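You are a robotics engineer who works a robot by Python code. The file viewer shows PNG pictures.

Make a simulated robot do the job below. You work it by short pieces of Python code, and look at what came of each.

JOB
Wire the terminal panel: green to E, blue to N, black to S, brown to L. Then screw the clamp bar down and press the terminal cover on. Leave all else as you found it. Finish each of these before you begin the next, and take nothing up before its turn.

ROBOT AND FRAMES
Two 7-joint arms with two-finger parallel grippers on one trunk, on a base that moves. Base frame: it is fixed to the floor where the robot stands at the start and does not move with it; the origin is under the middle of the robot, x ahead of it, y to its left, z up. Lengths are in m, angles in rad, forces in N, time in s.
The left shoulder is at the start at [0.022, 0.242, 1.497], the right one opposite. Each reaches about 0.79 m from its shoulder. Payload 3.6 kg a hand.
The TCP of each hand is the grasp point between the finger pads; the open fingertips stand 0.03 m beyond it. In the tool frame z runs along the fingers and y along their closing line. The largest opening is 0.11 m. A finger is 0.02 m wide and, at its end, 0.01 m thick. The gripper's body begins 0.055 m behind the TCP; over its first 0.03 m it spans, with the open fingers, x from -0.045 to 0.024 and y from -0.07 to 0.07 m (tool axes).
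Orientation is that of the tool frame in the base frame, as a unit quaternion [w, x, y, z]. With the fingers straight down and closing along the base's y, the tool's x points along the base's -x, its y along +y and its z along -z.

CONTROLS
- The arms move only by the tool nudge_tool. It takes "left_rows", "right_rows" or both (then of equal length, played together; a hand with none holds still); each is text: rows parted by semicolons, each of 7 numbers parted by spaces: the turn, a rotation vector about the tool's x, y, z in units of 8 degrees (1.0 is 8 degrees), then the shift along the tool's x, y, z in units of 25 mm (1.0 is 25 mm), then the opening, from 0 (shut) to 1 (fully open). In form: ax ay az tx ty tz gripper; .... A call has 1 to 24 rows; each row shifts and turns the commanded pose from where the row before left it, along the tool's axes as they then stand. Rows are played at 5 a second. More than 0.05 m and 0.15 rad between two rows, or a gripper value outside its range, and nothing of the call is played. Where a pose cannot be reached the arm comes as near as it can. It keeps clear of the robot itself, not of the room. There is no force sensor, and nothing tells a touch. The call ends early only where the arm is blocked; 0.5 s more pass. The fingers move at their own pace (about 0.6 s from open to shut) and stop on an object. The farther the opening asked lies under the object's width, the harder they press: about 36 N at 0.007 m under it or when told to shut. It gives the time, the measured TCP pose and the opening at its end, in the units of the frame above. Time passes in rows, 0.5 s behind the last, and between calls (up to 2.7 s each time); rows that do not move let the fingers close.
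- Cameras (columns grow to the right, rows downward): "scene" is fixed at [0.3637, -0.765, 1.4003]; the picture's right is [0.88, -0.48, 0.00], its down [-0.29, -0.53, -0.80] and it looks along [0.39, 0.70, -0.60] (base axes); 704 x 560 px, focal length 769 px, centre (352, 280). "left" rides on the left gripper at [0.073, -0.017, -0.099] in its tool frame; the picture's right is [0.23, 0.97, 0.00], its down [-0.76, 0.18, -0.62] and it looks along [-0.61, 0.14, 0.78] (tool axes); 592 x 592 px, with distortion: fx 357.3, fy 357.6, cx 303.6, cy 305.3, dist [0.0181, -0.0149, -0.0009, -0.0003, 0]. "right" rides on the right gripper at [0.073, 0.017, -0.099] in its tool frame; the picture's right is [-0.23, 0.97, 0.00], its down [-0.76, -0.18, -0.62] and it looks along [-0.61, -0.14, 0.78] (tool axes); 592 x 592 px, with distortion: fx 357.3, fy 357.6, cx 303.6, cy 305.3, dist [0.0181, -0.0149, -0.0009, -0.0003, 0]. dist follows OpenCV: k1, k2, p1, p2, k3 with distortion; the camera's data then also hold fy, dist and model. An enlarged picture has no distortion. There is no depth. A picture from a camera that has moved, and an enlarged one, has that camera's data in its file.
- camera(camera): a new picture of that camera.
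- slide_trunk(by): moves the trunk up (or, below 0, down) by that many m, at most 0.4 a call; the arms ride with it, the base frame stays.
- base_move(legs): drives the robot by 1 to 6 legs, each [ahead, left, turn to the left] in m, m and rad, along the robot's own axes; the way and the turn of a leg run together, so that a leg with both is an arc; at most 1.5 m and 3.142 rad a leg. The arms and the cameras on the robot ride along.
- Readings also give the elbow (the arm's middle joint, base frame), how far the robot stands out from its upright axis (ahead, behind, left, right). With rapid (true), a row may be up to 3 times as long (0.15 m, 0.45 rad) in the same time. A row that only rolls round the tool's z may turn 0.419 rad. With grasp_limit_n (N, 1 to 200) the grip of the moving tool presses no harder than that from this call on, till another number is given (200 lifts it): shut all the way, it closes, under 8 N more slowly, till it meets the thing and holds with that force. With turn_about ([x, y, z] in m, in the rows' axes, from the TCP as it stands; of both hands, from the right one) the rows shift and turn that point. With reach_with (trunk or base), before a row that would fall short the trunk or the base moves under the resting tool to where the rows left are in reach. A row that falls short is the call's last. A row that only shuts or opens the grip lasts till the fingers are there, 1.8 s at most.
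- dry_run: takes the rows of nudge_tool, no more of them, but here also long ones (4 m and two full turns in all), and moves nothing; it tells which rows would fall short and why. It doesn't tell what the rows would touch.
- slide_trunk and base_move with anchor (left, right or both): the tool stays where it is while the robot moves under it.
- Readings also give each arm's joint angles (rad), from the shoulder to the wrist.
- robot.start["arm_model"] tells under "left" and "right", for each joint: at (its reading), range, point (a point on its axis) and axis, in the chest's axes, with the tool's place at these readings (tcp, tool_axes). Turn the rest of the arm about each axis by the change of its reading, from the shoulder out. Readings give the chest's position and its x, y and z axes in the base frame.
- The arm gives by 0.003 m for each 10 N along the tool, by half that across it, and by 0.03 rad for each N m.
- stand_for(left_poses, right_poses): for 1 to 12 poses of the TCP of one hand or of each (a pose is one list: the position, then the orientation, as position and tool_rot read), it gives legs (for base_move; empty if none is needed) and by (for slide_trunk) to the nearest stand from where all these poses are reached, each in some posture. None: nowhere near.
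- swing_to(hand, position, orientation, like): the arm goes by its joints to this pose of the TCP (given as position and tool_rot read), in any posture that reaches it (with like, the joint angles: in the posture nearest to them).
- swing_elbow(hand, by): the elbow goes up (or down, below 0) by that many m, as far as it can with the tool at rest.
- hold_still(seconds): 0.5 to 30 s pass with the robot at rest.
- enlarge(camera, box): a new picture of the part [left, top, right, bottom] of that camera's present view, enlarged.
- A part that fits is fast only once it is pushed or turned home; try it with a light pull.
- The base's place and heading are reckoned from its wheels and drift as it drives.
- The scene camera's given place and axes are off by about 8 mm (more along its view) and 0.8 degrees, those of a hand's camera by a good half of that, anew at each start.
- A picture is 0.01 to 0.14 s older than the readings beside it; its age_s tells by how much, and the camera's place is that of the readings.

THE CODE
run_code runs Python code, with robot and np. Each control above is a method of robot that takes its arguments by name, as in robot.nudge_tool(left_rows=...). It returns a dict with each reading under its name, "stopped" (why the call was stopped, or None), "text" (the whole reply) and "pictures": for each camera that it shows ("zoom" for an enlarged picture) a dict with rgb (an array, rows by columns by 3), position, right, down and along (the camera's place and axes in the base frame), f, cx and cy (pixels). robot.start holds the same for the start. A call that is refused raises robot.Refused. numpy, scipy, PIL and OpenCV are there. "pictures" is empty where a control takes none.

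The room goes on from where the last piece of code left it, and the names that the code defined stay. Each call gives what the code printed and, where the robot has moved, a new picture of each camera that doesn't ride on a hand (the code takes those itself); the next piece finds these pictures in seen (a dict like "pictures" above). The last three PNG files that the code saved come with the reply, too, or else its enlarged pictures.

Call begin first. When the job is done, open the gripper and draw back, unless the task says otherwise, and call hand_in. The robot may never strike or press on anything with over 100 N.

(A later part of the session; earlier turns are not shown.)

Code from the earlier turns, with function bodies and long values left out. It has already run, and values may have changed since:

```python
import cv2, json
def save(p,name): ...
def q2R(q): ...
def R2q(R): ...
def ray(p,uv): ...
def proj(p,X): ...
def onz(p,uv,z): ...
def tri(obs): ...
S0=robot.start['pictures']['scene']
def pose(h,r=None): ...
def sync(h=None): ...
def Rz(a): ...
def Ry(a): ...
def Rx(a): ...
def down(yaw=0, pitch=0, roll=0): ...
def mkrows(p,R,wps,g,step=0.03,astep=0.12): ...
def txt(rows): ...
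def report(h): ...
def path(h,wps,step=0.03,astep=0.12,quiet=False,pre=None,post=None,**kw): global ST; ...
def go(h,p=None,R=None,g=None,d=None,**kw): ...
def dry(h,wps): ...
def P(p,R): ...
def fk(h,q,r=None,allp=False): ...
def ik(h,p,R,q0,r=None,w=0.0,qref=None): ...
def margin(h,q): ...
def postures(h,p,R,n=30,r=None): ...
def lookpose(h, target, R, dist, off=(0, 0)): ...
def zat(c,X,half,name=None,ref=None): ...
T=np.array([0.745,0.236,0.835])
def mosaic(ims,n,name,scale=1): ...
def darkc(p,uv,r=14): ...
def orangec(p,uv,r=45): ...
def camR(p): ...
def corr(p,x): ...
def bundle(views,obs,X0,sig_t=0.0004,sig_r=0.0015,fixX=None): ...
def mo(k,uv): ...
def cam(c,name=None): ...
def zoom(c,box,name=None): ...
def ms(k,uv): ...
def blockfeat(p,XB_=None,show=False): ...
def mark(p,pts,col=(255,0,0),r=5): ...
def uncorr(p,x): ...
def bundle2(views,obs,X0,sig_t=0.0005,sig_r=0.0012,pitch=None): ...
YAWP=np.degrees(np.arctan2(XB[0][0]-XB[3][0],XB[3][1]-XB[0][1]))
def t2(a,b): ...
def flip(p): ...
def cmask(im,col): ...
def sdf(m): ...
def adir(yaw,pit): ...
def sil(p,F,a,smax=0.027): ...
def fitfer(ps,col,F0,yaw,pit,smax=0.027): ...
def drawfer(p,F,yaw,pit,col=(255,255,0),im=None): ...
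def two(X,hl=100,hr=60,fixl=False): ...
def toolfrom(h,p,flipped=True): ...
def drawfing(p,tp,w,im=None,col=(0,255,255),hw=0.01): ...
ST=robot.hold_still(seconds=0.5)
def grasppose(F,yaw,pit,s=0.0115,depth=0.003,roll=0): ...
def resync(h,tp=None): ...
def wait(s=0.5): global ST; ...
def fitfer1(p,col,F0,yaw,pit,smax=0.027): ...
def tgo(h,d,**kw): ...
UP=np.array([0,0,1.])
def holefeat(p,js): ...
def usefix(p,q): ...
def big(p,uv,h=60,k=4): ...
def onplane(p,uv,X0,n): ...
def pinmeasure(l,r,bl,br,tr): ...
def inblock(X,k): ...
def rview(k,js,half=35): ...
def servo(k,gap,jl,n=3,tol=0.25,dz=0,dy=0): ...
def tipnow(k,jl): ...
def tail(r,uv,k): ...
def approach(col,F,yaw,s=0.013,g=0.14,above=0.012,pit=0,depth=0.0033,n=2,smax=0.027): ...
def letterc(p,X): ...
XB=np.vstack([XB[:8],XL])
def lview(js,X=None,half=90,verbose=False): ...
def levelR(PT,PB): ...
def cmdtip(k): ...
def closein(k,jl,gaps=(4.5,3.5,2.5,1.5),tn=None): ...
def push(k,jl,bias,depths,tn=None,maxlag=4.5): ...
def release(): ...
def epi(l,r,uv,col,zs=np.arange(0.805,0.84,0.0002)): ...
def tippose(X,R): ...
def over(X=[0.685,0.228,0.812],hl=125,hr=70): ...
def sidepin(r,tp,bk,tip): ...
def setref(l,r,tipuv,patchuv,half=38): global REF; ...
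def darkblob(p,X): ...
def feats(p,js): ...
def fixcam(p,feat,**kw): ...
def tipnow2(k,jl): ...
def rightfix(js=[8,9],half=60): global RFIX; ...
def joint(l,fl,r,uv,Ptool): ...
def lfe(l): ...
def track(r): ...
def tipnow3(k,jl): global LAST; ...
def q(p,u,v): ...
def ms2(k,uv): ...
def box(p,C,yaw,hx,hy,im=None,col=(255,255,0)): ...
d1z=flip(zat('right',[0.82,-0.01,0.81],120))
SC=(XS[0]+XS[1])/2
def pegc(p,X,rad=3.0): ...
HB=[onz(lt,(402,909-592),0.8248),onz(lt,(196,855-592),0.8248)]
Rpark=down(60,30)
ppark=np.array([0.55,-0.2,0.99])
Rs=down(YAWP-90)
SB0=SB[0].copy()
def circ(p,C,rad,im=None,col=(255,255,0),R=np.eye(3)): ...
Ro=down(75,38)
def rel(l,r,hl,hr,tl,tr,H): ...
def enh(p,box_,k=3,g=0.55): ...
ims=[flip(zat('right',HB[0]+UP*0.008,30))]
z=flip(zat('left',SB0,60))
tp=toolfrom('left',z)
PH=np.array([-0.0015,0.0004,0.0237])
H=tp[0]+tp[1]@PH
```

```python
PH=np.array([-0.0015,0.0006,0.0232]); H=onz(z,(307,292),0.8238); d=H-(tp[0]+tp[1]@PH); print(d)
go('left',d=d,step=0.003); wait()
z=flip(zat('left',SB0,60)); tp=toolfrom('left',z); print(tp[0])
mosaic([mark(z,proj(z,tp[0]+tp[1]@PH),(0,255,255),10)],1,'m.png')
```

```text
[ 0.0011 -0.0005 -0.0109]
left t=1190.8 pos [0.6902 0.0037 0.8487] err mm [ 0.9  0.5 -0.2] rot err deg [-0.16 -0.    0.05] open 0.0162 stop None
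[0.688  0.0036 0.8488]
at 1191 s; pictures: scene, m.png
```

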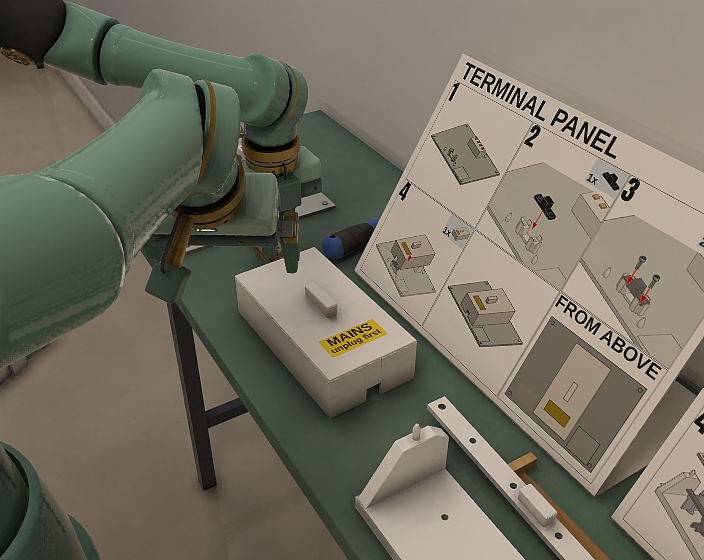

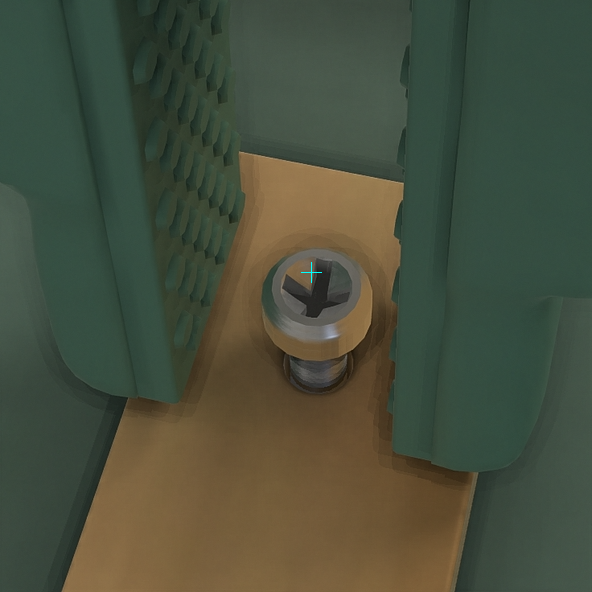

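```python
go('left',d=[-0.0004,0.0003,-0.001],quiet=True); go('left',g=0,grasp_limit_n=15); wait()
go('left',d=UP*0.014,step=0.002); go('left',d=UP*0.025,step=0.005,quiet=True)
PTs=np.array([-0.0015,0.0007,0.0445])
path('left',[([0.64,0.16,0.90],Rs),(HB[1]+UP*0.025-Rs@PTs,Rs),(HB[1]+UP*0.007-Rs@PTs+[-0.001,-0.001,0.001],Rs)],step=0.008); wait()
Ro2=down(55,35); po2=lookpose('right',HB[1]+UP*0.005,Ro2,0.32,(0,-0.15)); print(po2)
dry('right',[([0.53,-0.03,0.95],Ro2),(po2,Ro2)])
path('right',[([0.53,-0.03,0.95],Ro2),(po2,Ro2)],step=0.015); wait(1)
l=flip(zat('left',HB[1]+UP*0.005,55)); r=flip(zat('right',HB[1]+UP*0.008,32)); tp=toolfrom('left',l)
mosaic([mark(l,proj(l,np.vstack([HB,tp[0]+tp[1]@PTs]))),mark(r,proj(r,np.vstack([HB,tp[0]+tp[1]@PTs])))],2,'m.png')
```

```text
left t=1192.9 pos [0.6883 0.0044 0.8465] err mm [-0.6  0.9 -1.4] rot err deg [-0.    0.16  0.05] open 0.0082 stop None
left t=1195.0 pos [0.6891 0.003  0.8603] err mm [ 0.2 -0.5 -1.6] rot err deg [-0.    0.16  0.05] open 0.0082 stop None
left t=1204.2 pos [0.6148 0.2496 0.8744] err mm [ 2.7 -0.5 -2.9] rot err deg [-0.08  0.24 -0.19] open 0.0082 stop None
[0.5006 0.1206 0.927 ]
every row is in reach
right t=1209.8 pos [0.4999 0.1227 0.9248] err mm [-0.7  2.1 -2.2] rot err deg [-0.2   0.23  0.3 ] open 0.1095 stop None
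at 1211 s; pictures: scene, m.png
```

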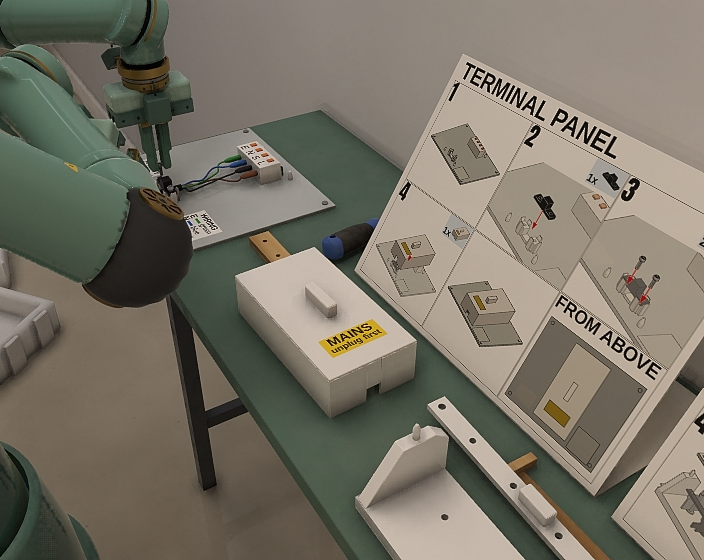

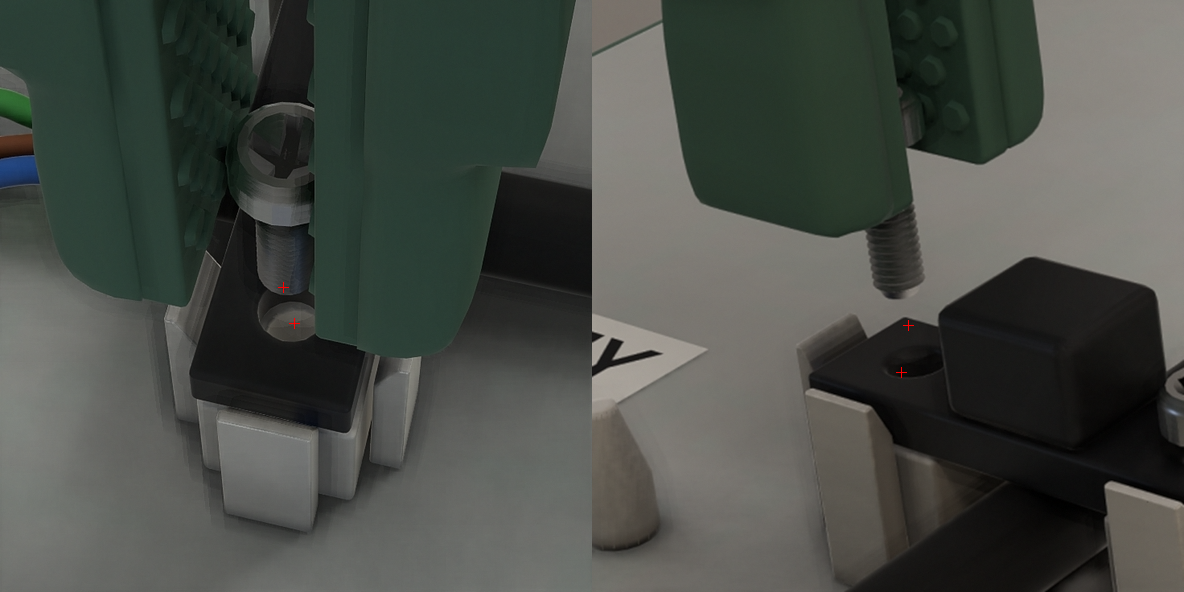

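```python
e,_=rel(l,r,(290,313),(914,361),(284.5,276),(902,293),HB[1]); print(e,_)
go('left',d=-e/1000+UP*0.0015,step=0.002); wait()
l=flip(zat('left',HB[1]+UP*0.005,55)); r=flip(zat('right',HB[1]+UP*0.008,32))
mosaic([enh(l,(200,200,400,400)),enh(r,(220,250,420,450))],2,'m.png')
```

```text
[0.23 0.4  6.99] [0.0905 0.0905]
left t=1211.6 pos [0.6135 0.2501 0.8695] err mm [ 1.6  0.4 -2.3] rot err deg [-0.    0.16 -0.11] open 0.0082 stop None
at 1212 s; pictures: scene, m.png
```

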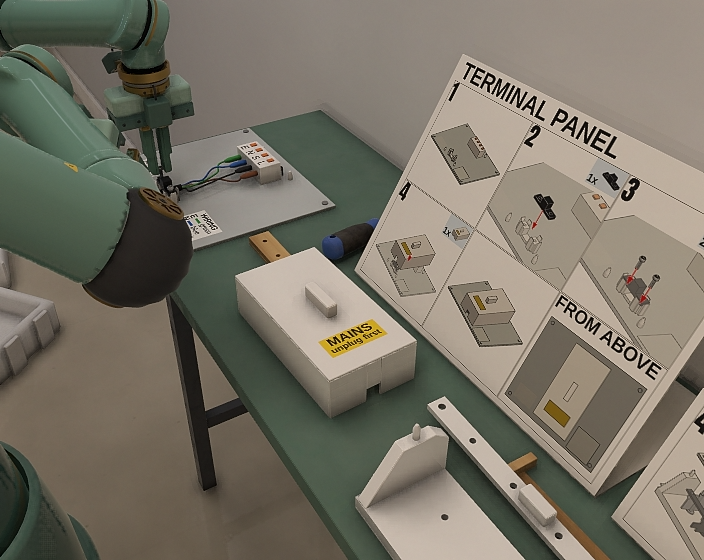

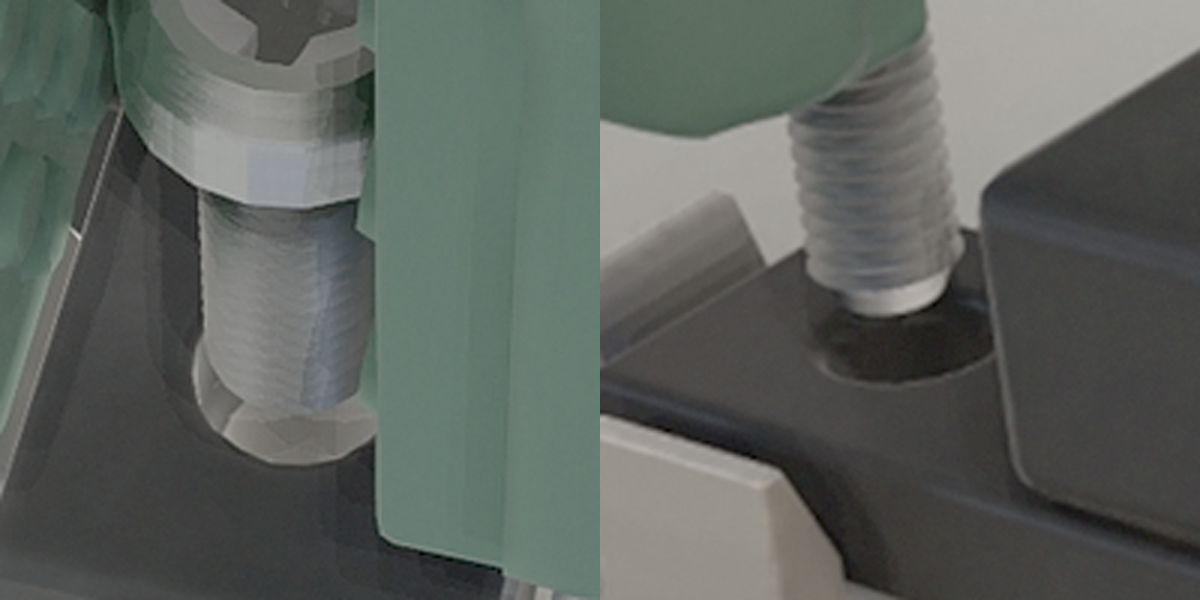

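```python
e,_=rel(l,r,(200+295/3,200+373/3),(220+308/3,250+340/3),(200+292/3,200+352/3),(220+293/3,250+297/3),HB[1]); print(e,_)
go('left',d=np.r_[-e[:2]/1000*0.6,-0.0045],step=0.001); ims=[flip(zat('right',HB[1]+UP*0.008,32))]
go('left',d=[0,0,-0.0045],step=0.001); ims.append(flip(zat('right',HB[1]+UP*0.008,32)))
mosaic(ims,2,'m.png')
```

```text
[-0.05  0.23  1.53] [0.0839 0.0839]
left t=1213.4 pos [0.6146 0.2499 0.8652] err mm [ 2.7  0.3 -2.1] rot err deg [-0.16  0.16 -0.11] open 0.0082 stop None
left t=1214.6 pos [0.6133 0.2512 0.8611] err mm [ 1.4  1.6 -1.7] rot err deg [-0.16  0.16 -0.11] open 0.0082 stop None
at 1215 s; pictures: scene, m.png
```

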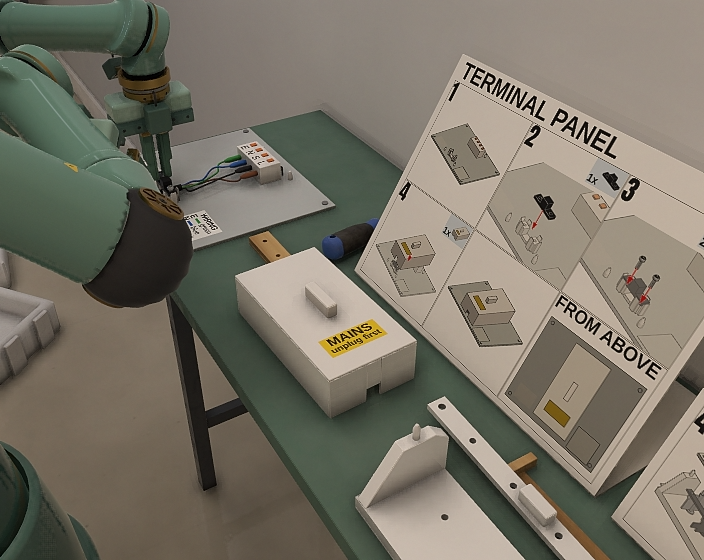

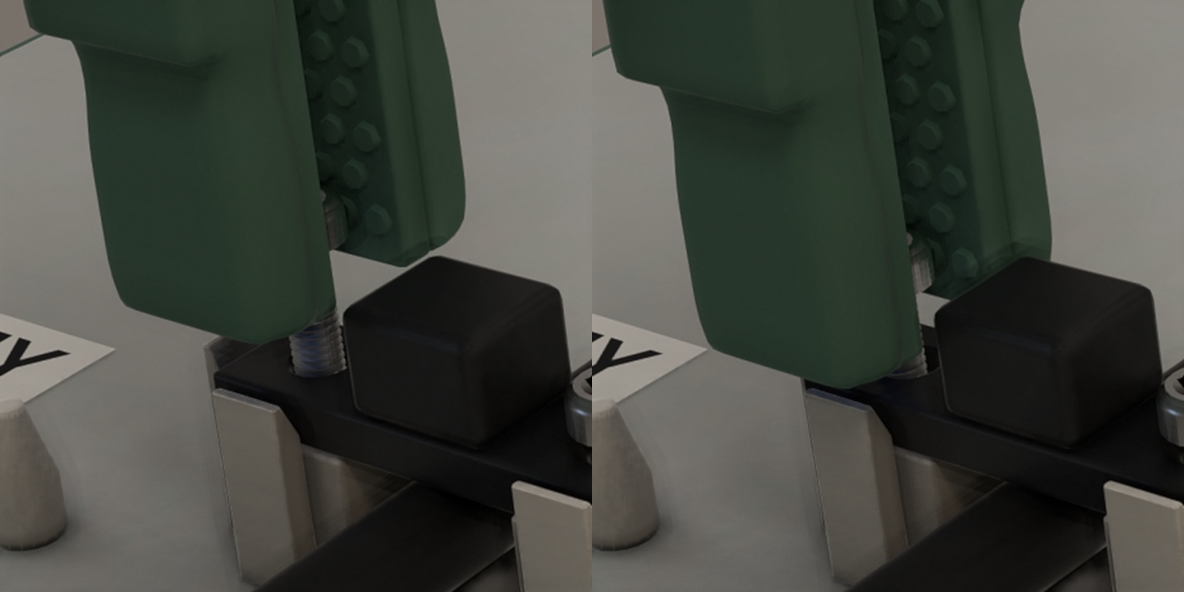

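```python
go('left',d=[0,0,-0.0015],step=0.001); go('left',g=0.13); go('left',d=UP*0.03,step=0.004,quiet=True)
Rt=down(YAWP,-12)
go('left',lookpose('left',SC,Rt,0.20,(0,-0.5)),Rt,g=0.7,step=0.01); wait()
lt=flip(zat('left',SC+UP*0.01,75)); r=flip(zat('right',SC+UP*0.008,42))
mosaic([lt,r],2,'m.png')
```

```text
left t=1215.4 pos [0.6132 0.2515 0.8597] err mm [ 1.3  1.9 -1.6] rot err deg [-0.08  0.08 -0.11] open 0.0082 stop None
left t=1216.0 pos [0.6127 0.2523 0.858 ] err mm [ 0.8  2.7 -3.3] rot err deg [ 0.25 -0.24  0.05] open 0.0144 stop None
left t=1221.3 pos [0.6668 0.2433 0.9062] err mm [ 2.   2.2 -1.9] rot err deg [0.05 0.17 0.04] open 0.0775 stop None
at 1222 s; pictures: scene, m.png
```

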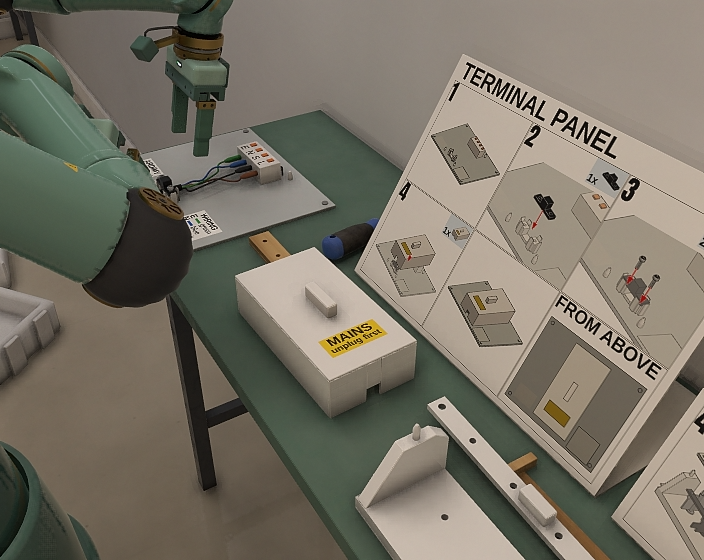

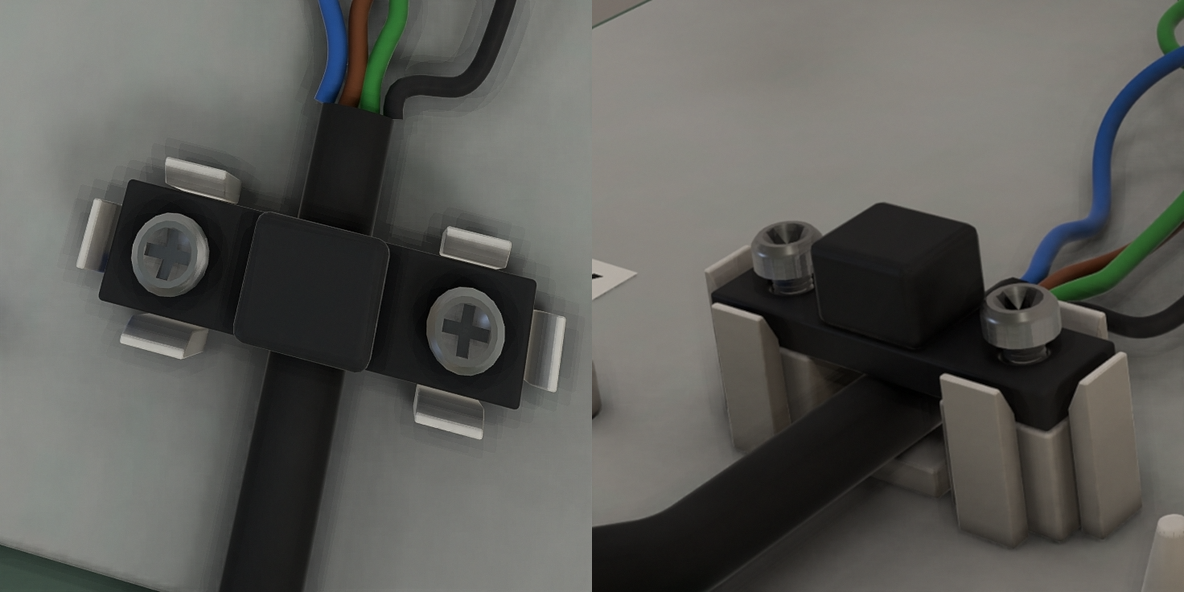

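```python
go('left',[0.60,0.38,0.97],down(YAWP),step=0.02,quiet=True)
path('right',[([0.53,-0.05,0.97],Ro2),([0.55,-0.25,1.0],down(100,10)),([0.55,-0.25,1.0],down(150,5))],step=0.02); wait()
c1=flip(cam('right'))
print(robot.stand_for(right_poses=[P([0.82,-0.005,0.835],down(194)),P([0.82,-0.005,0.95],down(194))])['text'])
print(robot.stand_for(right_poses=[P([0.82,-0.005,0.835],down(14)),P([0.685,0.233,0.9],down(90))],left_poses=[P([0.614,0.23,1.015],down(0))])['text'])
im=c1['rgb'].copy()
for x in (0.40,0.45,0.50,0.55):
    pts=proj(c1,np.array([[x,y,0.0] for y in np.linspace(-0.3,0.4,15)])); cv2.polylines(im,[pts.round().astype(np.int32)],False,(255,0,0),1)
mosaic([c1,im],2,'m.png')
```

```text
right t=1230.4 pos [ 0.5495 -0.2494  0.998 ] err mm [-0.5  0.6 -2. ] rot err deg [ 0.03 -0.27  0.42] open 0.1095 stop None
legs: [[0.15, 0.0, 0.0]]
by: -0.1
legs: [[0.075, 0.075, 0.0]]
by: -0.2
at 1231 s; pictures: scene, m.png
```

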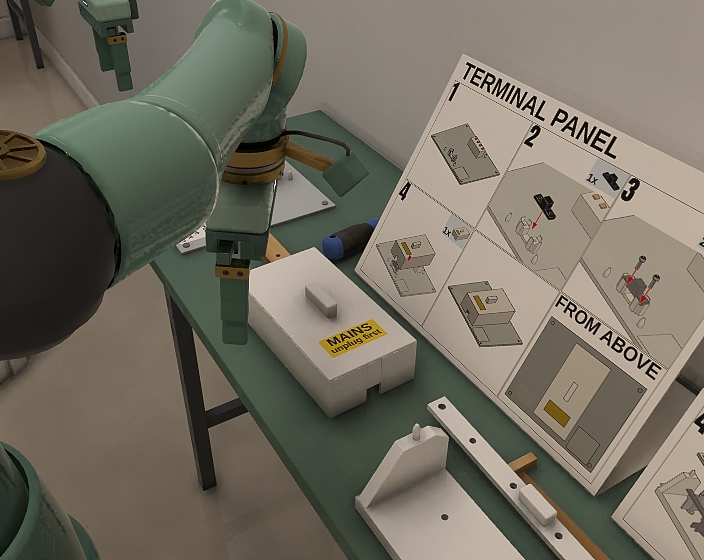

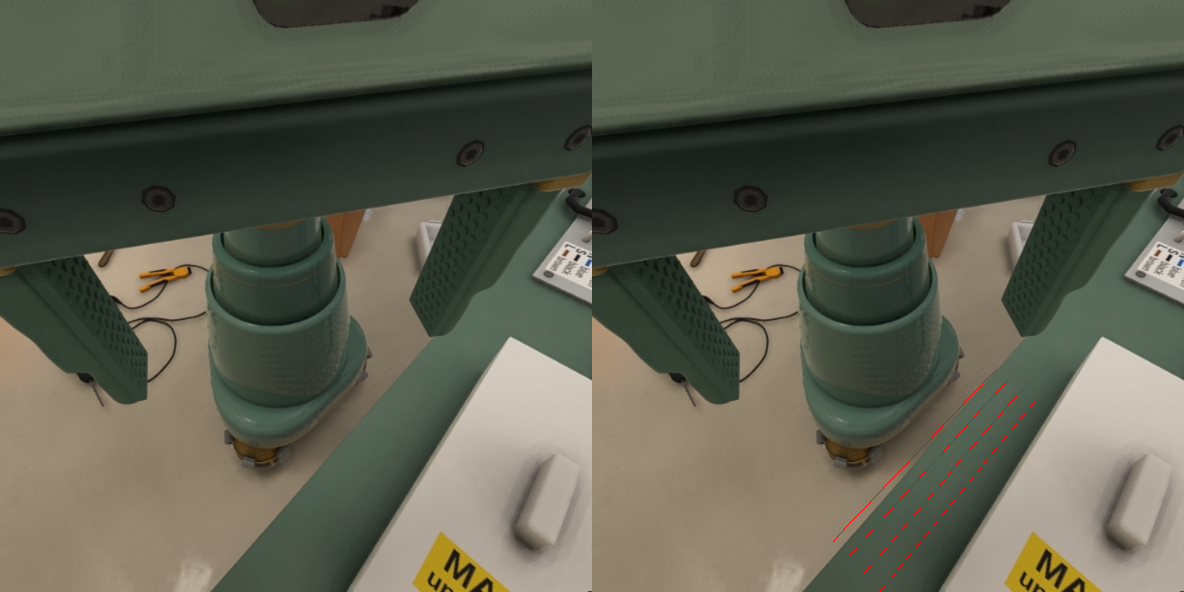

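```python
ST=robot.base_move(legs=[[0.10,0.07,0]]); print(ST['text']); wait(1); sync()
go('left',lookpose('left',T,down(0),0.23,(0,-0.15)),down(0),g=1,step=0.015); wait(1)
z=zat('left',T+[0.008,0,0.005],90); f={j:u for j,u in blockfeat(z).items() if j>=4}; print(f.keys())
zf=fixcam(z,f,sig_t=0.01); f.update(feats(zf,[8,9,10,11])); zf=fixcam(z,f,sig_t=0.01,verbose=True)
mosaic([mark(flip(z),proj(flip(z),XB))],1,'m.png')
```

```text
time_s: 1233.2
left_position: [0.7003, 0.4473, 0.9682]
left_tool_rot: [0.002, -0.013, 1.0, 0.002]
left_opening: 0.0775
left_joint angles: [0.892, 1.023, -0.89, 1.892, 1.901, -2.059, 1.435]
left_elbow: [0.4653, 0.6149, 1.1372]
right_position: [0.6484, -0.1802, 0.9979]
right_tool_rot: [-0.014, 0.966, -0.257, -0.041]
right_opening: 0.1095
right_joint angles: [1.384, 1.175, -1.459, 2.091, 2.059, -1.819, -1.138]
right_elbow: [0.4652, -0.3974, 1.2128]
trunk travel left (down, up): [-0.368, 0.396]
robot x, y, heading: [0.2629, 0.1199, -0.0]
stands out: [0.482, 0.315, 0.573, 0.586]
chest position: [0.3031, 0.1193, 1.2549]
chest axes: [[0.9956, 0.0, -0.0938], [0.0, 1.0, 0.0003], [0.0938, -0.0003, 0.9956]]
left t=1237.7 pos [0.706  0.2281 0.9335] err mm [ 0.9  0.8 -1.2] rot err deg [0.11 0.23 0.  ] open 0.1101 stop None
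dict_keys([4, 5, 6, 7])
fix 8 pts, shift mm [ 0.3  -0.19  0.3 ] rms px 0.05
at 1239 s; pictures: scene, m.png
```

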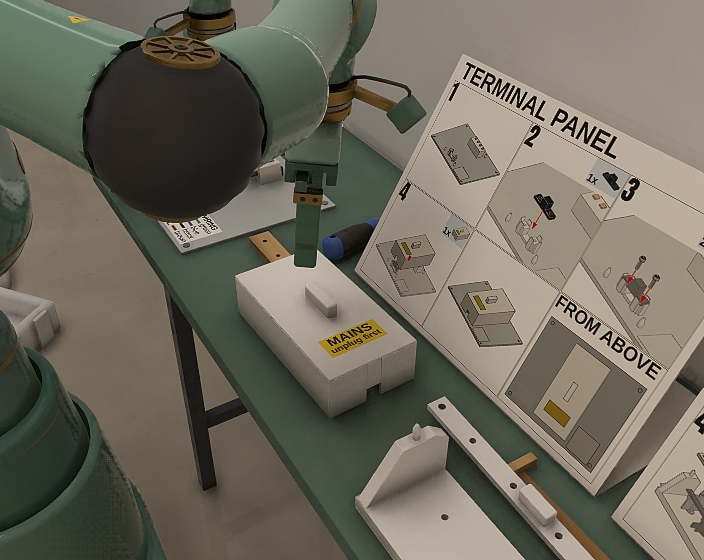

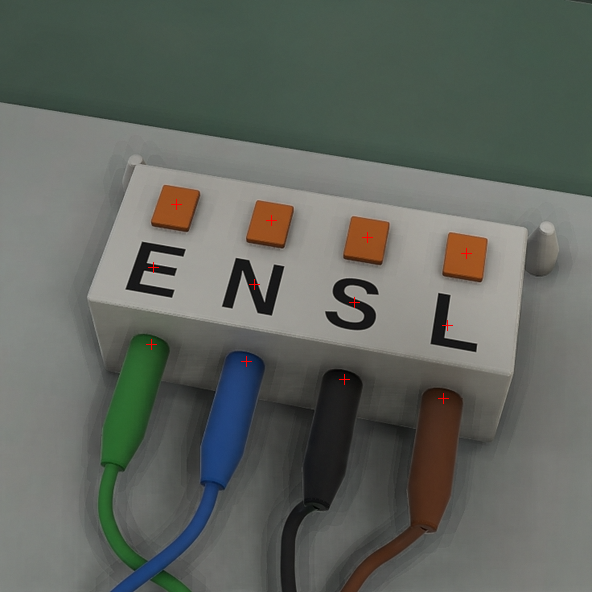

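```python
DC=np.array([0.83,0.0,0.815]); Rv=down(-60,20); pv=lookpose('left',DC,Rv,0.3,(0,-0.3)); print(pv)
dry('left',[(pv,Rv)])
go('left',pv,Rv,step=0.015); wait()
dl=flip(zat('left',DC,150))
go('left',[0.66,0.33,1.0],down(-30),step=0.02,quiet=True)
Rd=down(194)
dry('right',[([0.72,-0.02,0.97],Rd),([0.80,-0.005,0.92],Rd),([0.82,-0.005,0.835],Rd)])
path('right',[([0.70,-0.03,0.98],Rd),([0.775,-0.012,0.94],Rd)],step=0.015); wait()
dr=flip(cam('right'))
mosaic([dl,dr],2,'m.png')
```

```text
[0.7753 0.0792 0.9706]
every row is in reach
left t=1241.5 pos [0.7744 0.0784 0.9707] err mm [-0.9 -0.8  0.1] rot err deg [ 0.1  -0.    0.06] open 0.1101 stop None
every row is in reach
right t=1249.1 pos [ 0.7742 -0.0142  0.9406] err mm [-0.8 -2.2  0.6] rot err deg [-0.13  0.1  -0.33] open 0.1095 stop None
at 1250 s; pictures: scene, m.png
```

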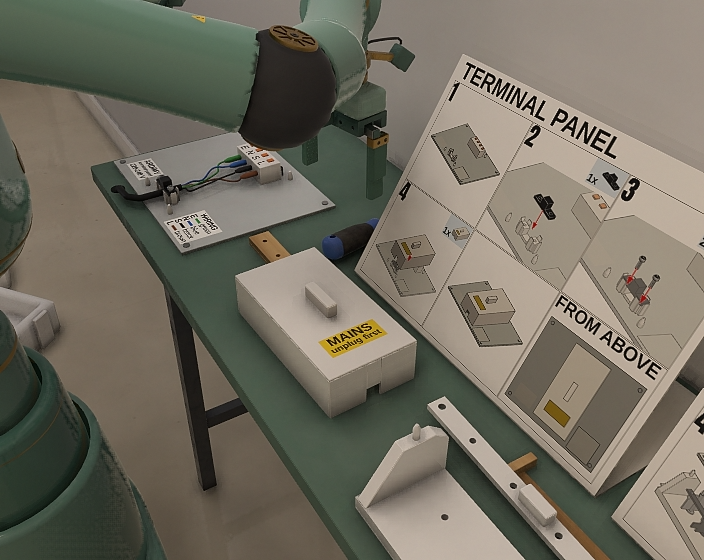

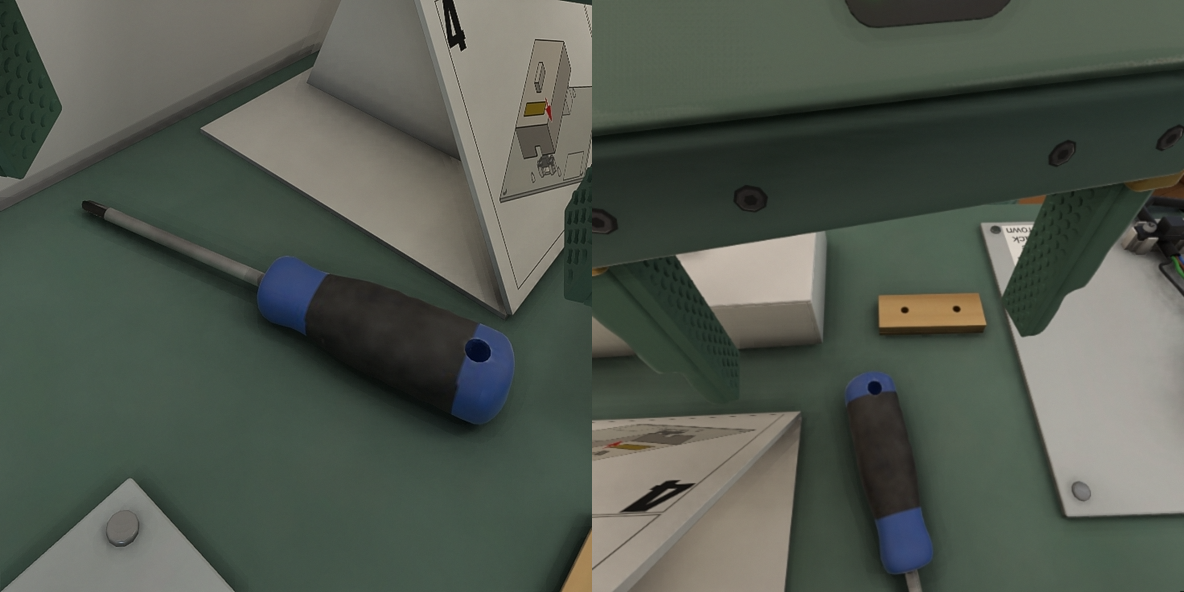

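```python
go('right',d=[0,0.01,0.0],g=0.45)
def plane(p,a,b_):
    o1,d1=ray(p,a); _,d2=ray(p,b_); n=np.cross(d1,d2); return n/np.linalg.norm(n),o1
print('corner',tri([q(dl,512,316),q(dr,801,412),(S0,(355,272))]),tri([q(dl,512,316),q(dr,801,412)]))
n1,o1=plane(dl,(512,316),(432,0)); n2,o2=plane(dr,(801-592,412),(604-592,585))
for z in (0.805,0.85,0.9,0.95,1.0):
    print(np.linalg.solve(np.array([n1,n2,[0,0,1]]),[n1@o1,n2@o2,z]))
print('base far corner',onz(dl,(201,129),0.8025))
tipD=tri([q(dl,83,205),q(d1z,760,666)]); neckD=tri([q(dl,263,280),q(d1z,843,818),q(dr,912,572)]); holeD=tri([q(dl,478,350),q(d1z,969,1037),q(dr,874,387)])
print(tipD,neckD,holeD); aD=tipD[0]-neckD[0]; print(np.linalg.norm(aD)); aD/=np.linalg.norm(aD); print(aD,np.degrees(np.arctan2(aD[1],aD[0])),np.degrees(np.arcsin(aD[2])))
def drawdrv(p,tip,a,prof,im=None):
    im=p['rgb'].copy() if im is None else im; v=tip-a*0.14-p['position']; n=np.cross(a,v); n/=np.linalg.norm(n)
    for sg in (-1,1):
        c=np.array([tip-a*s+sg*n*r_ for s,r_ in prof]); cv2.polylines(im,[np.round(proj(p,c)*8).astype(np.int32)],False,(255,255,0),1,cv2.LINE_AA,3)
    return mark(im,proj(p,np.array([tip-a*s for s in np.arange(0,0.221,0.02)])),(255,0,0),3)
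prof=[(0,0.003),(0.09,0.003),(0.09,0.013),(0.11,0.012),(0.15,0.016),(0.19,0.016),(0.2,0.012)]
mosaic([drawdrv(dl,tipD[0],aD,prof),drawdrv(dr,tipD[0],aD,prof),drawdrv(d1z,tipD[0],aD,prof)],2,'m.png')
```

```text
right t=1250.8 pos [ 0.7744 -0.0026  0.9392] err mm [-0.6 -0.6 -0.8] rot err deg [-0.13  0.1   0.14] open 0.0852 stop None
corner (array([ 0.7616, -0.0644,  0.8049]), array([0.0028, 0.0033, 0.0056])) (array([ 0.7645, -0.0658,  0.8053]), array([0.0007, 0.0007]))
[ 0.7529 -0.0533  0.805 ]
[ 0.7715 -0.0461  0.85  ]
[ 0.7922 -0.0382  0.9   ]
[ 0.8129 -0.0302  0.95  ]
[ 0.8336 -0.0223  1.    ]
base far corner [ 0.9558 -0.0585  0.8025]
(array([0.9465, 0.0241, 0.801 ]), array([0.0002, 0.0002])) (array([0.8459, 0.0022, 0.8146]), array([0.001 , 0.0012, 0.0003])) (array([ 0.7586, -0.0181,  0.8316]), array([0.0002, 0.0009, 0.001 ]))
0.10388797299408165
[ 0.9687  0.2112 -0.1302] 12.301264456432575 -7.478996876360518
at 1251 s; pictures: scene, m.png
```

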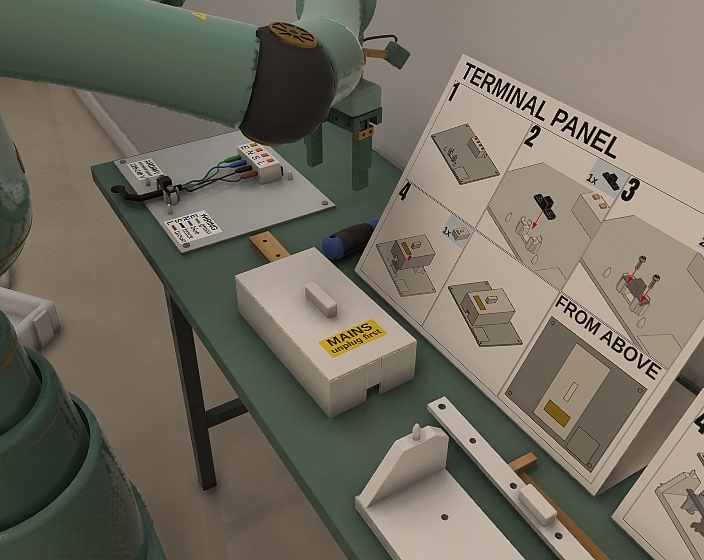

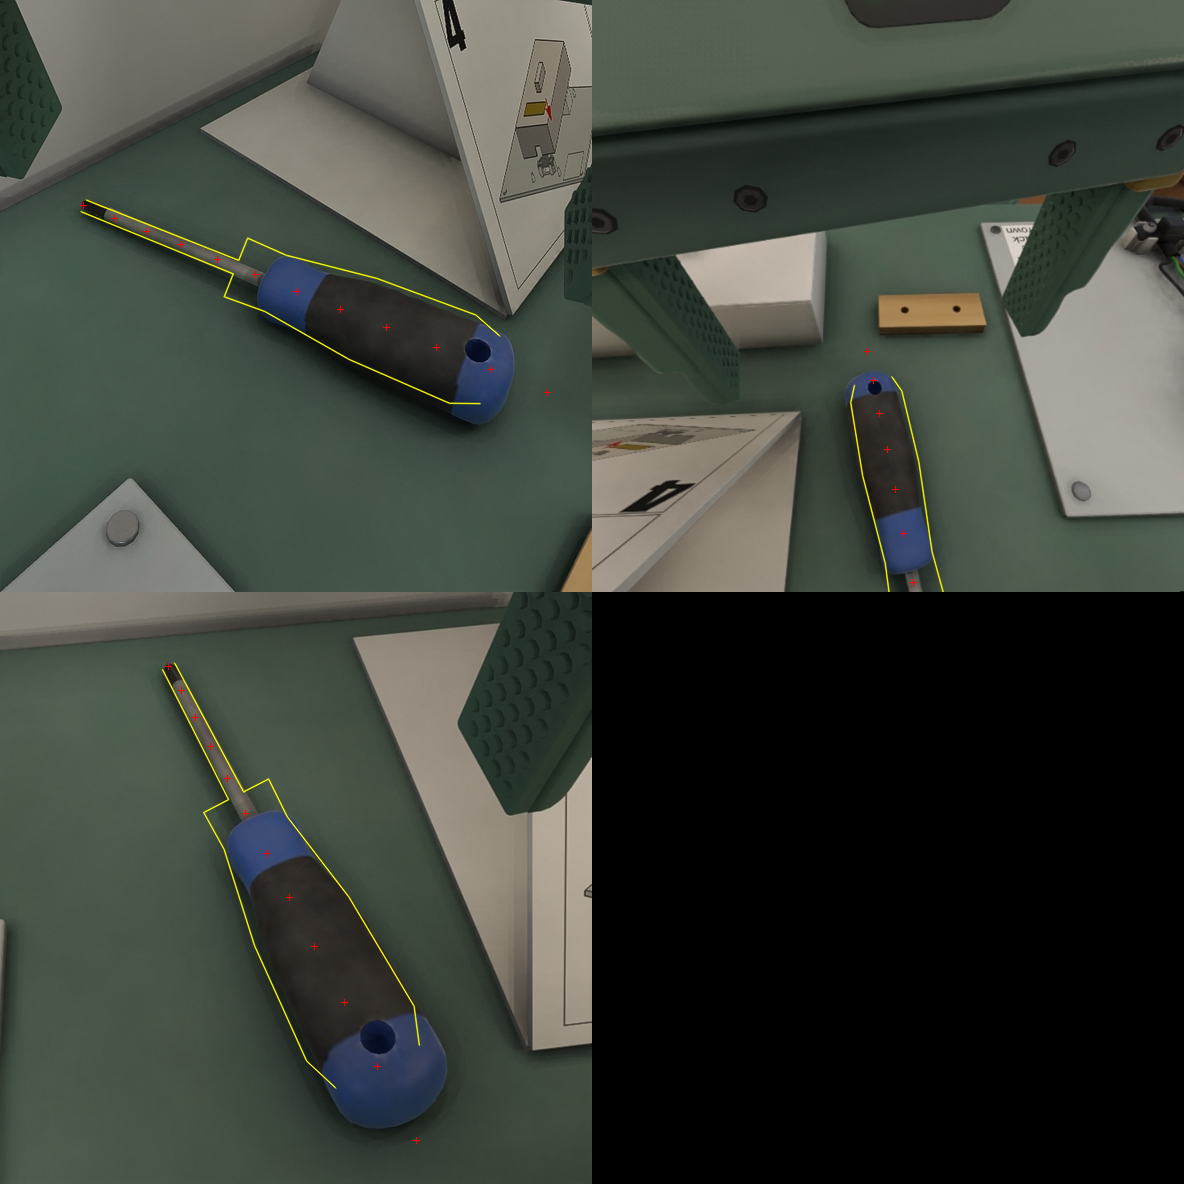

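```python
for y in (-0.064,): 
    for z in (0.85,0.9,0.95,1.0): print(np.linalg.solve(np.array([n1,[0,1,0],[0,0,1]]),[n1@o1,y,z]))
for z in (0.809,0.812,0.8145): print(z,onz(dl,(83,205),z),onz(d1z,(760-592,666-592),z))
def rect(p,O,ex,ey,xs,ys,k=4):
    X,Y=np.meshgrid(np.arange(xs[0],xs[1],1/k),np.arange(ys[0],ys[1],1/k)); Pw=O+X[...,None]*ex/1000+Y[...,None]*ey/1000
    uv=proj(p,Pw.reshape(-1,3)).reshape(X.shape+(2,)).astype(np.float32); im=cv2.remap(p['rgb'],uv[...,0],uv[...,1],cv2.INTER_CUBIC)
    for x in range(int(np.ceil(xs[0]/10))*10,xs[1],10): cv2.line(im,(int((x-xs[0])*k),0),(int((x-xs[0])*k),12 if x%50 else 30),(255,0,0),1)
    for y in range(int(np.ceil(ys[0]/10))*10,ys[1],10): cv2.line(im,(0,int((y-ys[0])*k)),(im.shape[1] if y==0 else 15,int((y-ys[0])*k)),(255,0,0),1)
    return im
go('right',[0.825,0.005,0.90],down(192.5,0,0),step=0.01); wait(); dr2=flip(cam('right')); dr3=flip(zoom('right',[170,0,440,270]))
ND=np.array([0.8459,0.0022,0.8155]); ex=adir(12.8,0); ey=np.cross(ex,UP)
mosaic([rect(p,ND,ex,ey,(-120,110),(-25,25),5) for p in (dl,d1z,dr,dr2)],1,'m.png')
```

```text
[ 0.7863 -0.064   0.85  ]
[ 0.8136 -0.064   0.9   ]
[ 0.8409 -0.064   0.95  ]
[ 0.8681 -0.064   1.    ]
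0.809 [0.9387 0.0285 0.809 ] [0.937  0.0245 0.809 ]
0.812 [0.9357 0.0301 0.812 ] [0.9335 0.0246 0.812 ]
0.8145 [0.9332 0.0315 0.8145] [0.9305 0.0247 0.8145]
right t=1253.8 pos [0.825  0.0051 0.9011] err mm [0.  0.1 1.1] rot err deg [-0.23 -0.02  0.02] open 0.0488 stop None
at 1254 s; pictures: scene, m.png
```

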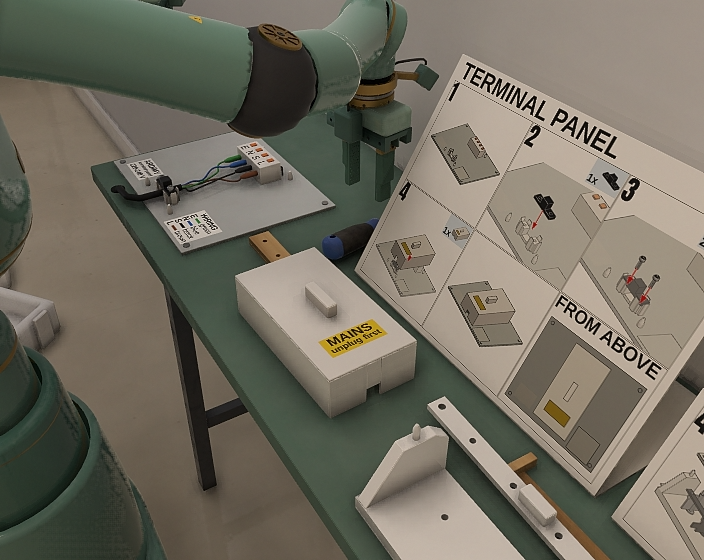

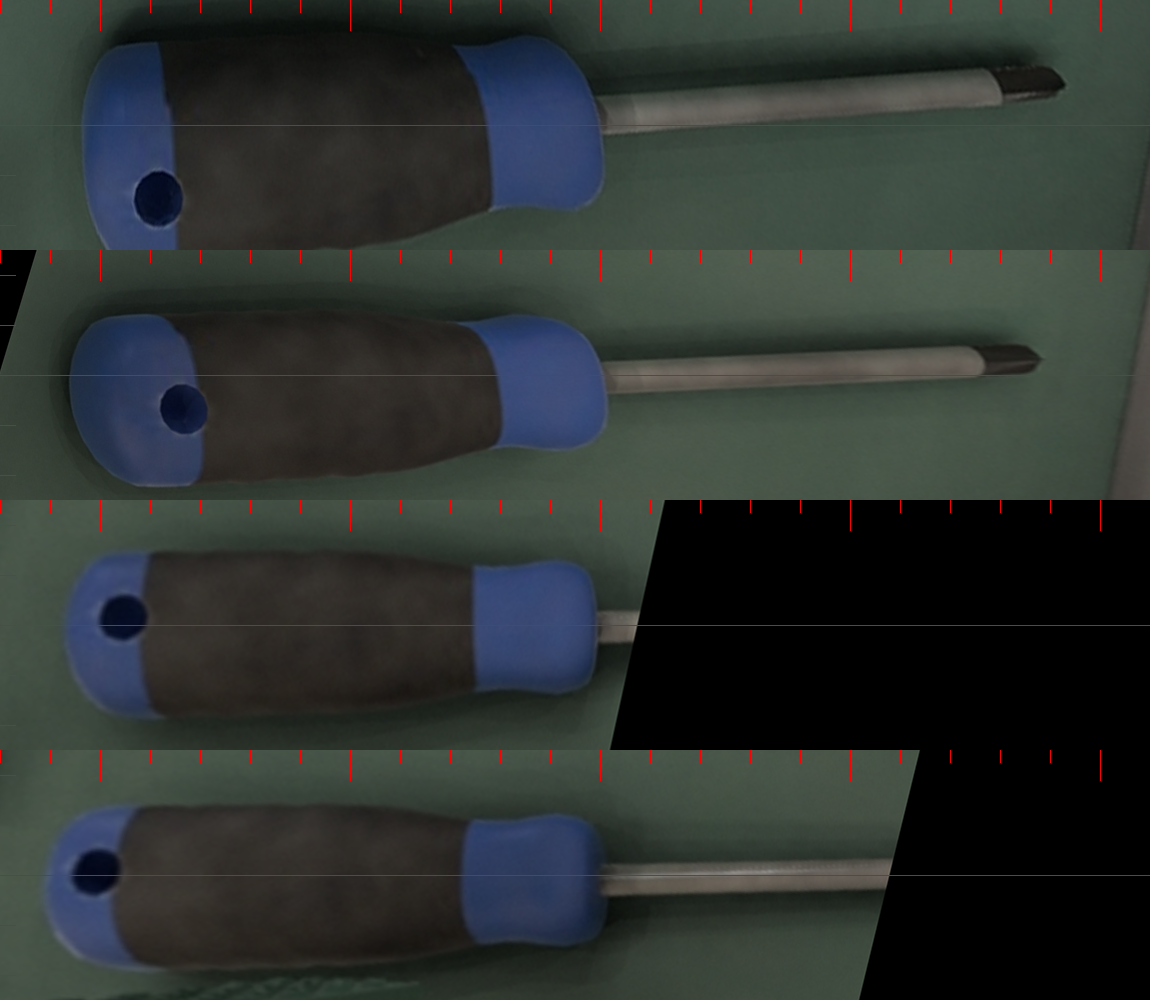

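```python
Rv=down(-62,42); pv=lookpose('left',[0.84,0.0,0.815],Rv,0.36,(0,-0.2)); print(pv,pv+Rv@[0.073,-0.017,-0.099])
dry('left',[(pv,Rv)])
go('left',pv,Rv,step=0.015); wait()
dl2=flip(zat('left',[0.84,0.0,0.815],125))
ND=np.array([0.8459,0.0022,0.8155])
mosaic([dl2,rect(dl2,ND,ex,-UP,(-120,115),(-40,30),5)],1,'m.png')
```

```text
[0.7223 0.1793 0.9194] [0.6507 0.2777 0.9441]
every row is in reach
left t=1257.3 pos [0.7226 0.1787 0.9172] err mm [ 0.3 -0.6 -2.2] rot err deg [ 0.02 -0.05 -0.29] open 0.1101 stop None
at 1258 s; pictures: scene, m.png
```

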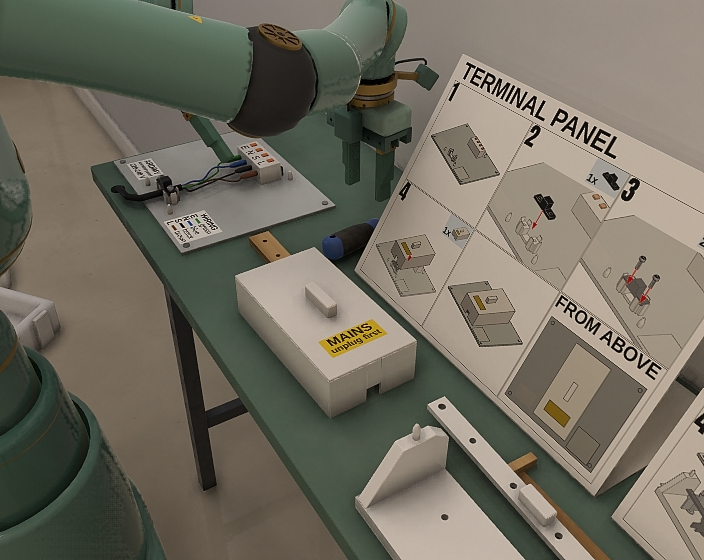

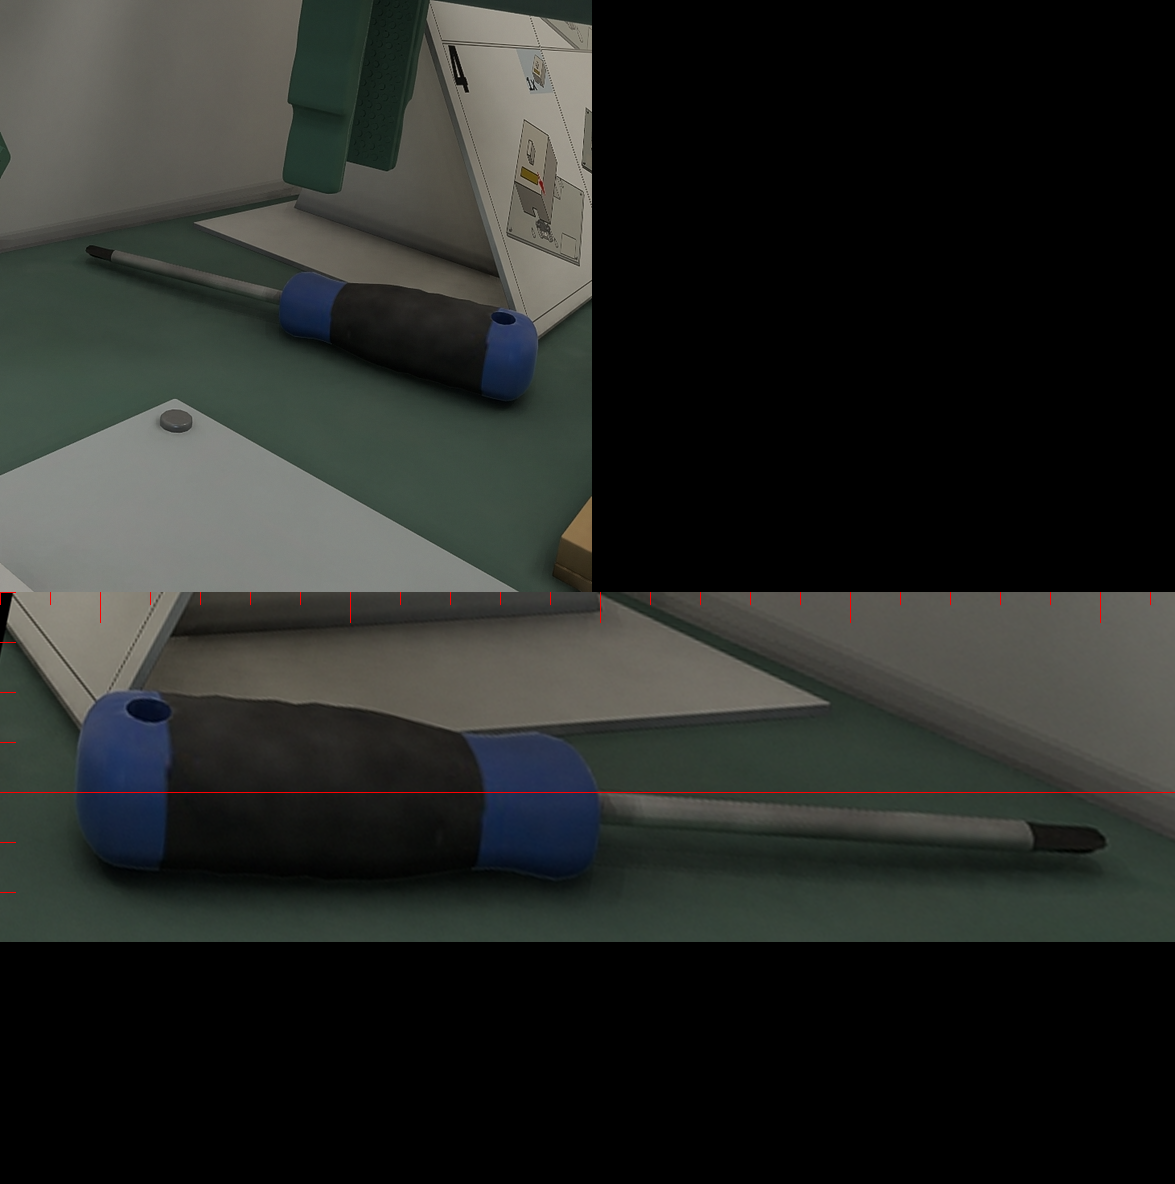

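```python
aD=adir(13.0,-3.7); ND=np.array([0.8459,0.0028,0.8123]); GC=ND-aD*0.0135
DRV0=dict(tip=ND+aD*0.101,butt=ND-aD*0.104,a=aD.copy(),GC=GC.copy())
Rd=down(193,3.7,17)
if Rd[1,2]>0: Rd=down(193,3.7,-17)
print(Rd); pd=GC-Rd[:,2]*0.0262
def corners(p,R): return np.array([p+R@[x,y,z] for x in (-0.045,0.024) for y in (-0.07,0.07) for z in (-0.055,-0.085)])
print(corners(pd,Rd)[:,1].min(),[(pd+Rd@[x,y,0.03]).round(4) for x in (-0.009,0.009) for y in (-0.027,0.027)])
go('right',d=[0,0.02,0.0],step=0.01,quiet=True)
dry('right',[(pd-Rd[:,2]*0.05,Rd),(pd,Rd)])
go('right',pd-Rd[:,2]*0.04,Rd,g=0.32,step=0.005,astep=0.05); wait()
z=flip(zat('right',GC,110)); tp=toolfrom('right',z); dl2=flip(zat('left',[0.83,-0.01,0.85],110))
prof=[(0,0.003),(0.101,0.003),(0.101,0.010),(0.108,0.0128),(0.125,0.012),(0.15,0.0155),(0.195,0.0155),(0.205,0.008)]
mosaic([drawfing(z,(tp[0]+Rd[:,2]*0.04,tp[1]),ST['right_opening'],drawdrv(z,DRV0['tip'],aD,prof)),dl2],2,'m.png')
```

```text
[[ 0.9723  0.2335  0.0056]
 [ 0.2245 -0.9276 -0.2988]
 [-0.0645  0.2918 -0.9543]]
-0.05100138471443822 [array([0.8177, 0.0217, 0.8022]), array([ 0.8303, -0.0284,  0.818 ]), array([0.8352, 0.0257, 0.8011]), array([ 0.8479, -0.0244,  0.8168])]
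every row is in reach
right t=1260.5 pos [0.8327 0.0202 0.8777] err mm [0.3 0.7 1.4] rot err deg [-0.06 -0.02 -0.08] open 0.0351 stop None
at 1261 s; pictures: scene, m.png
```

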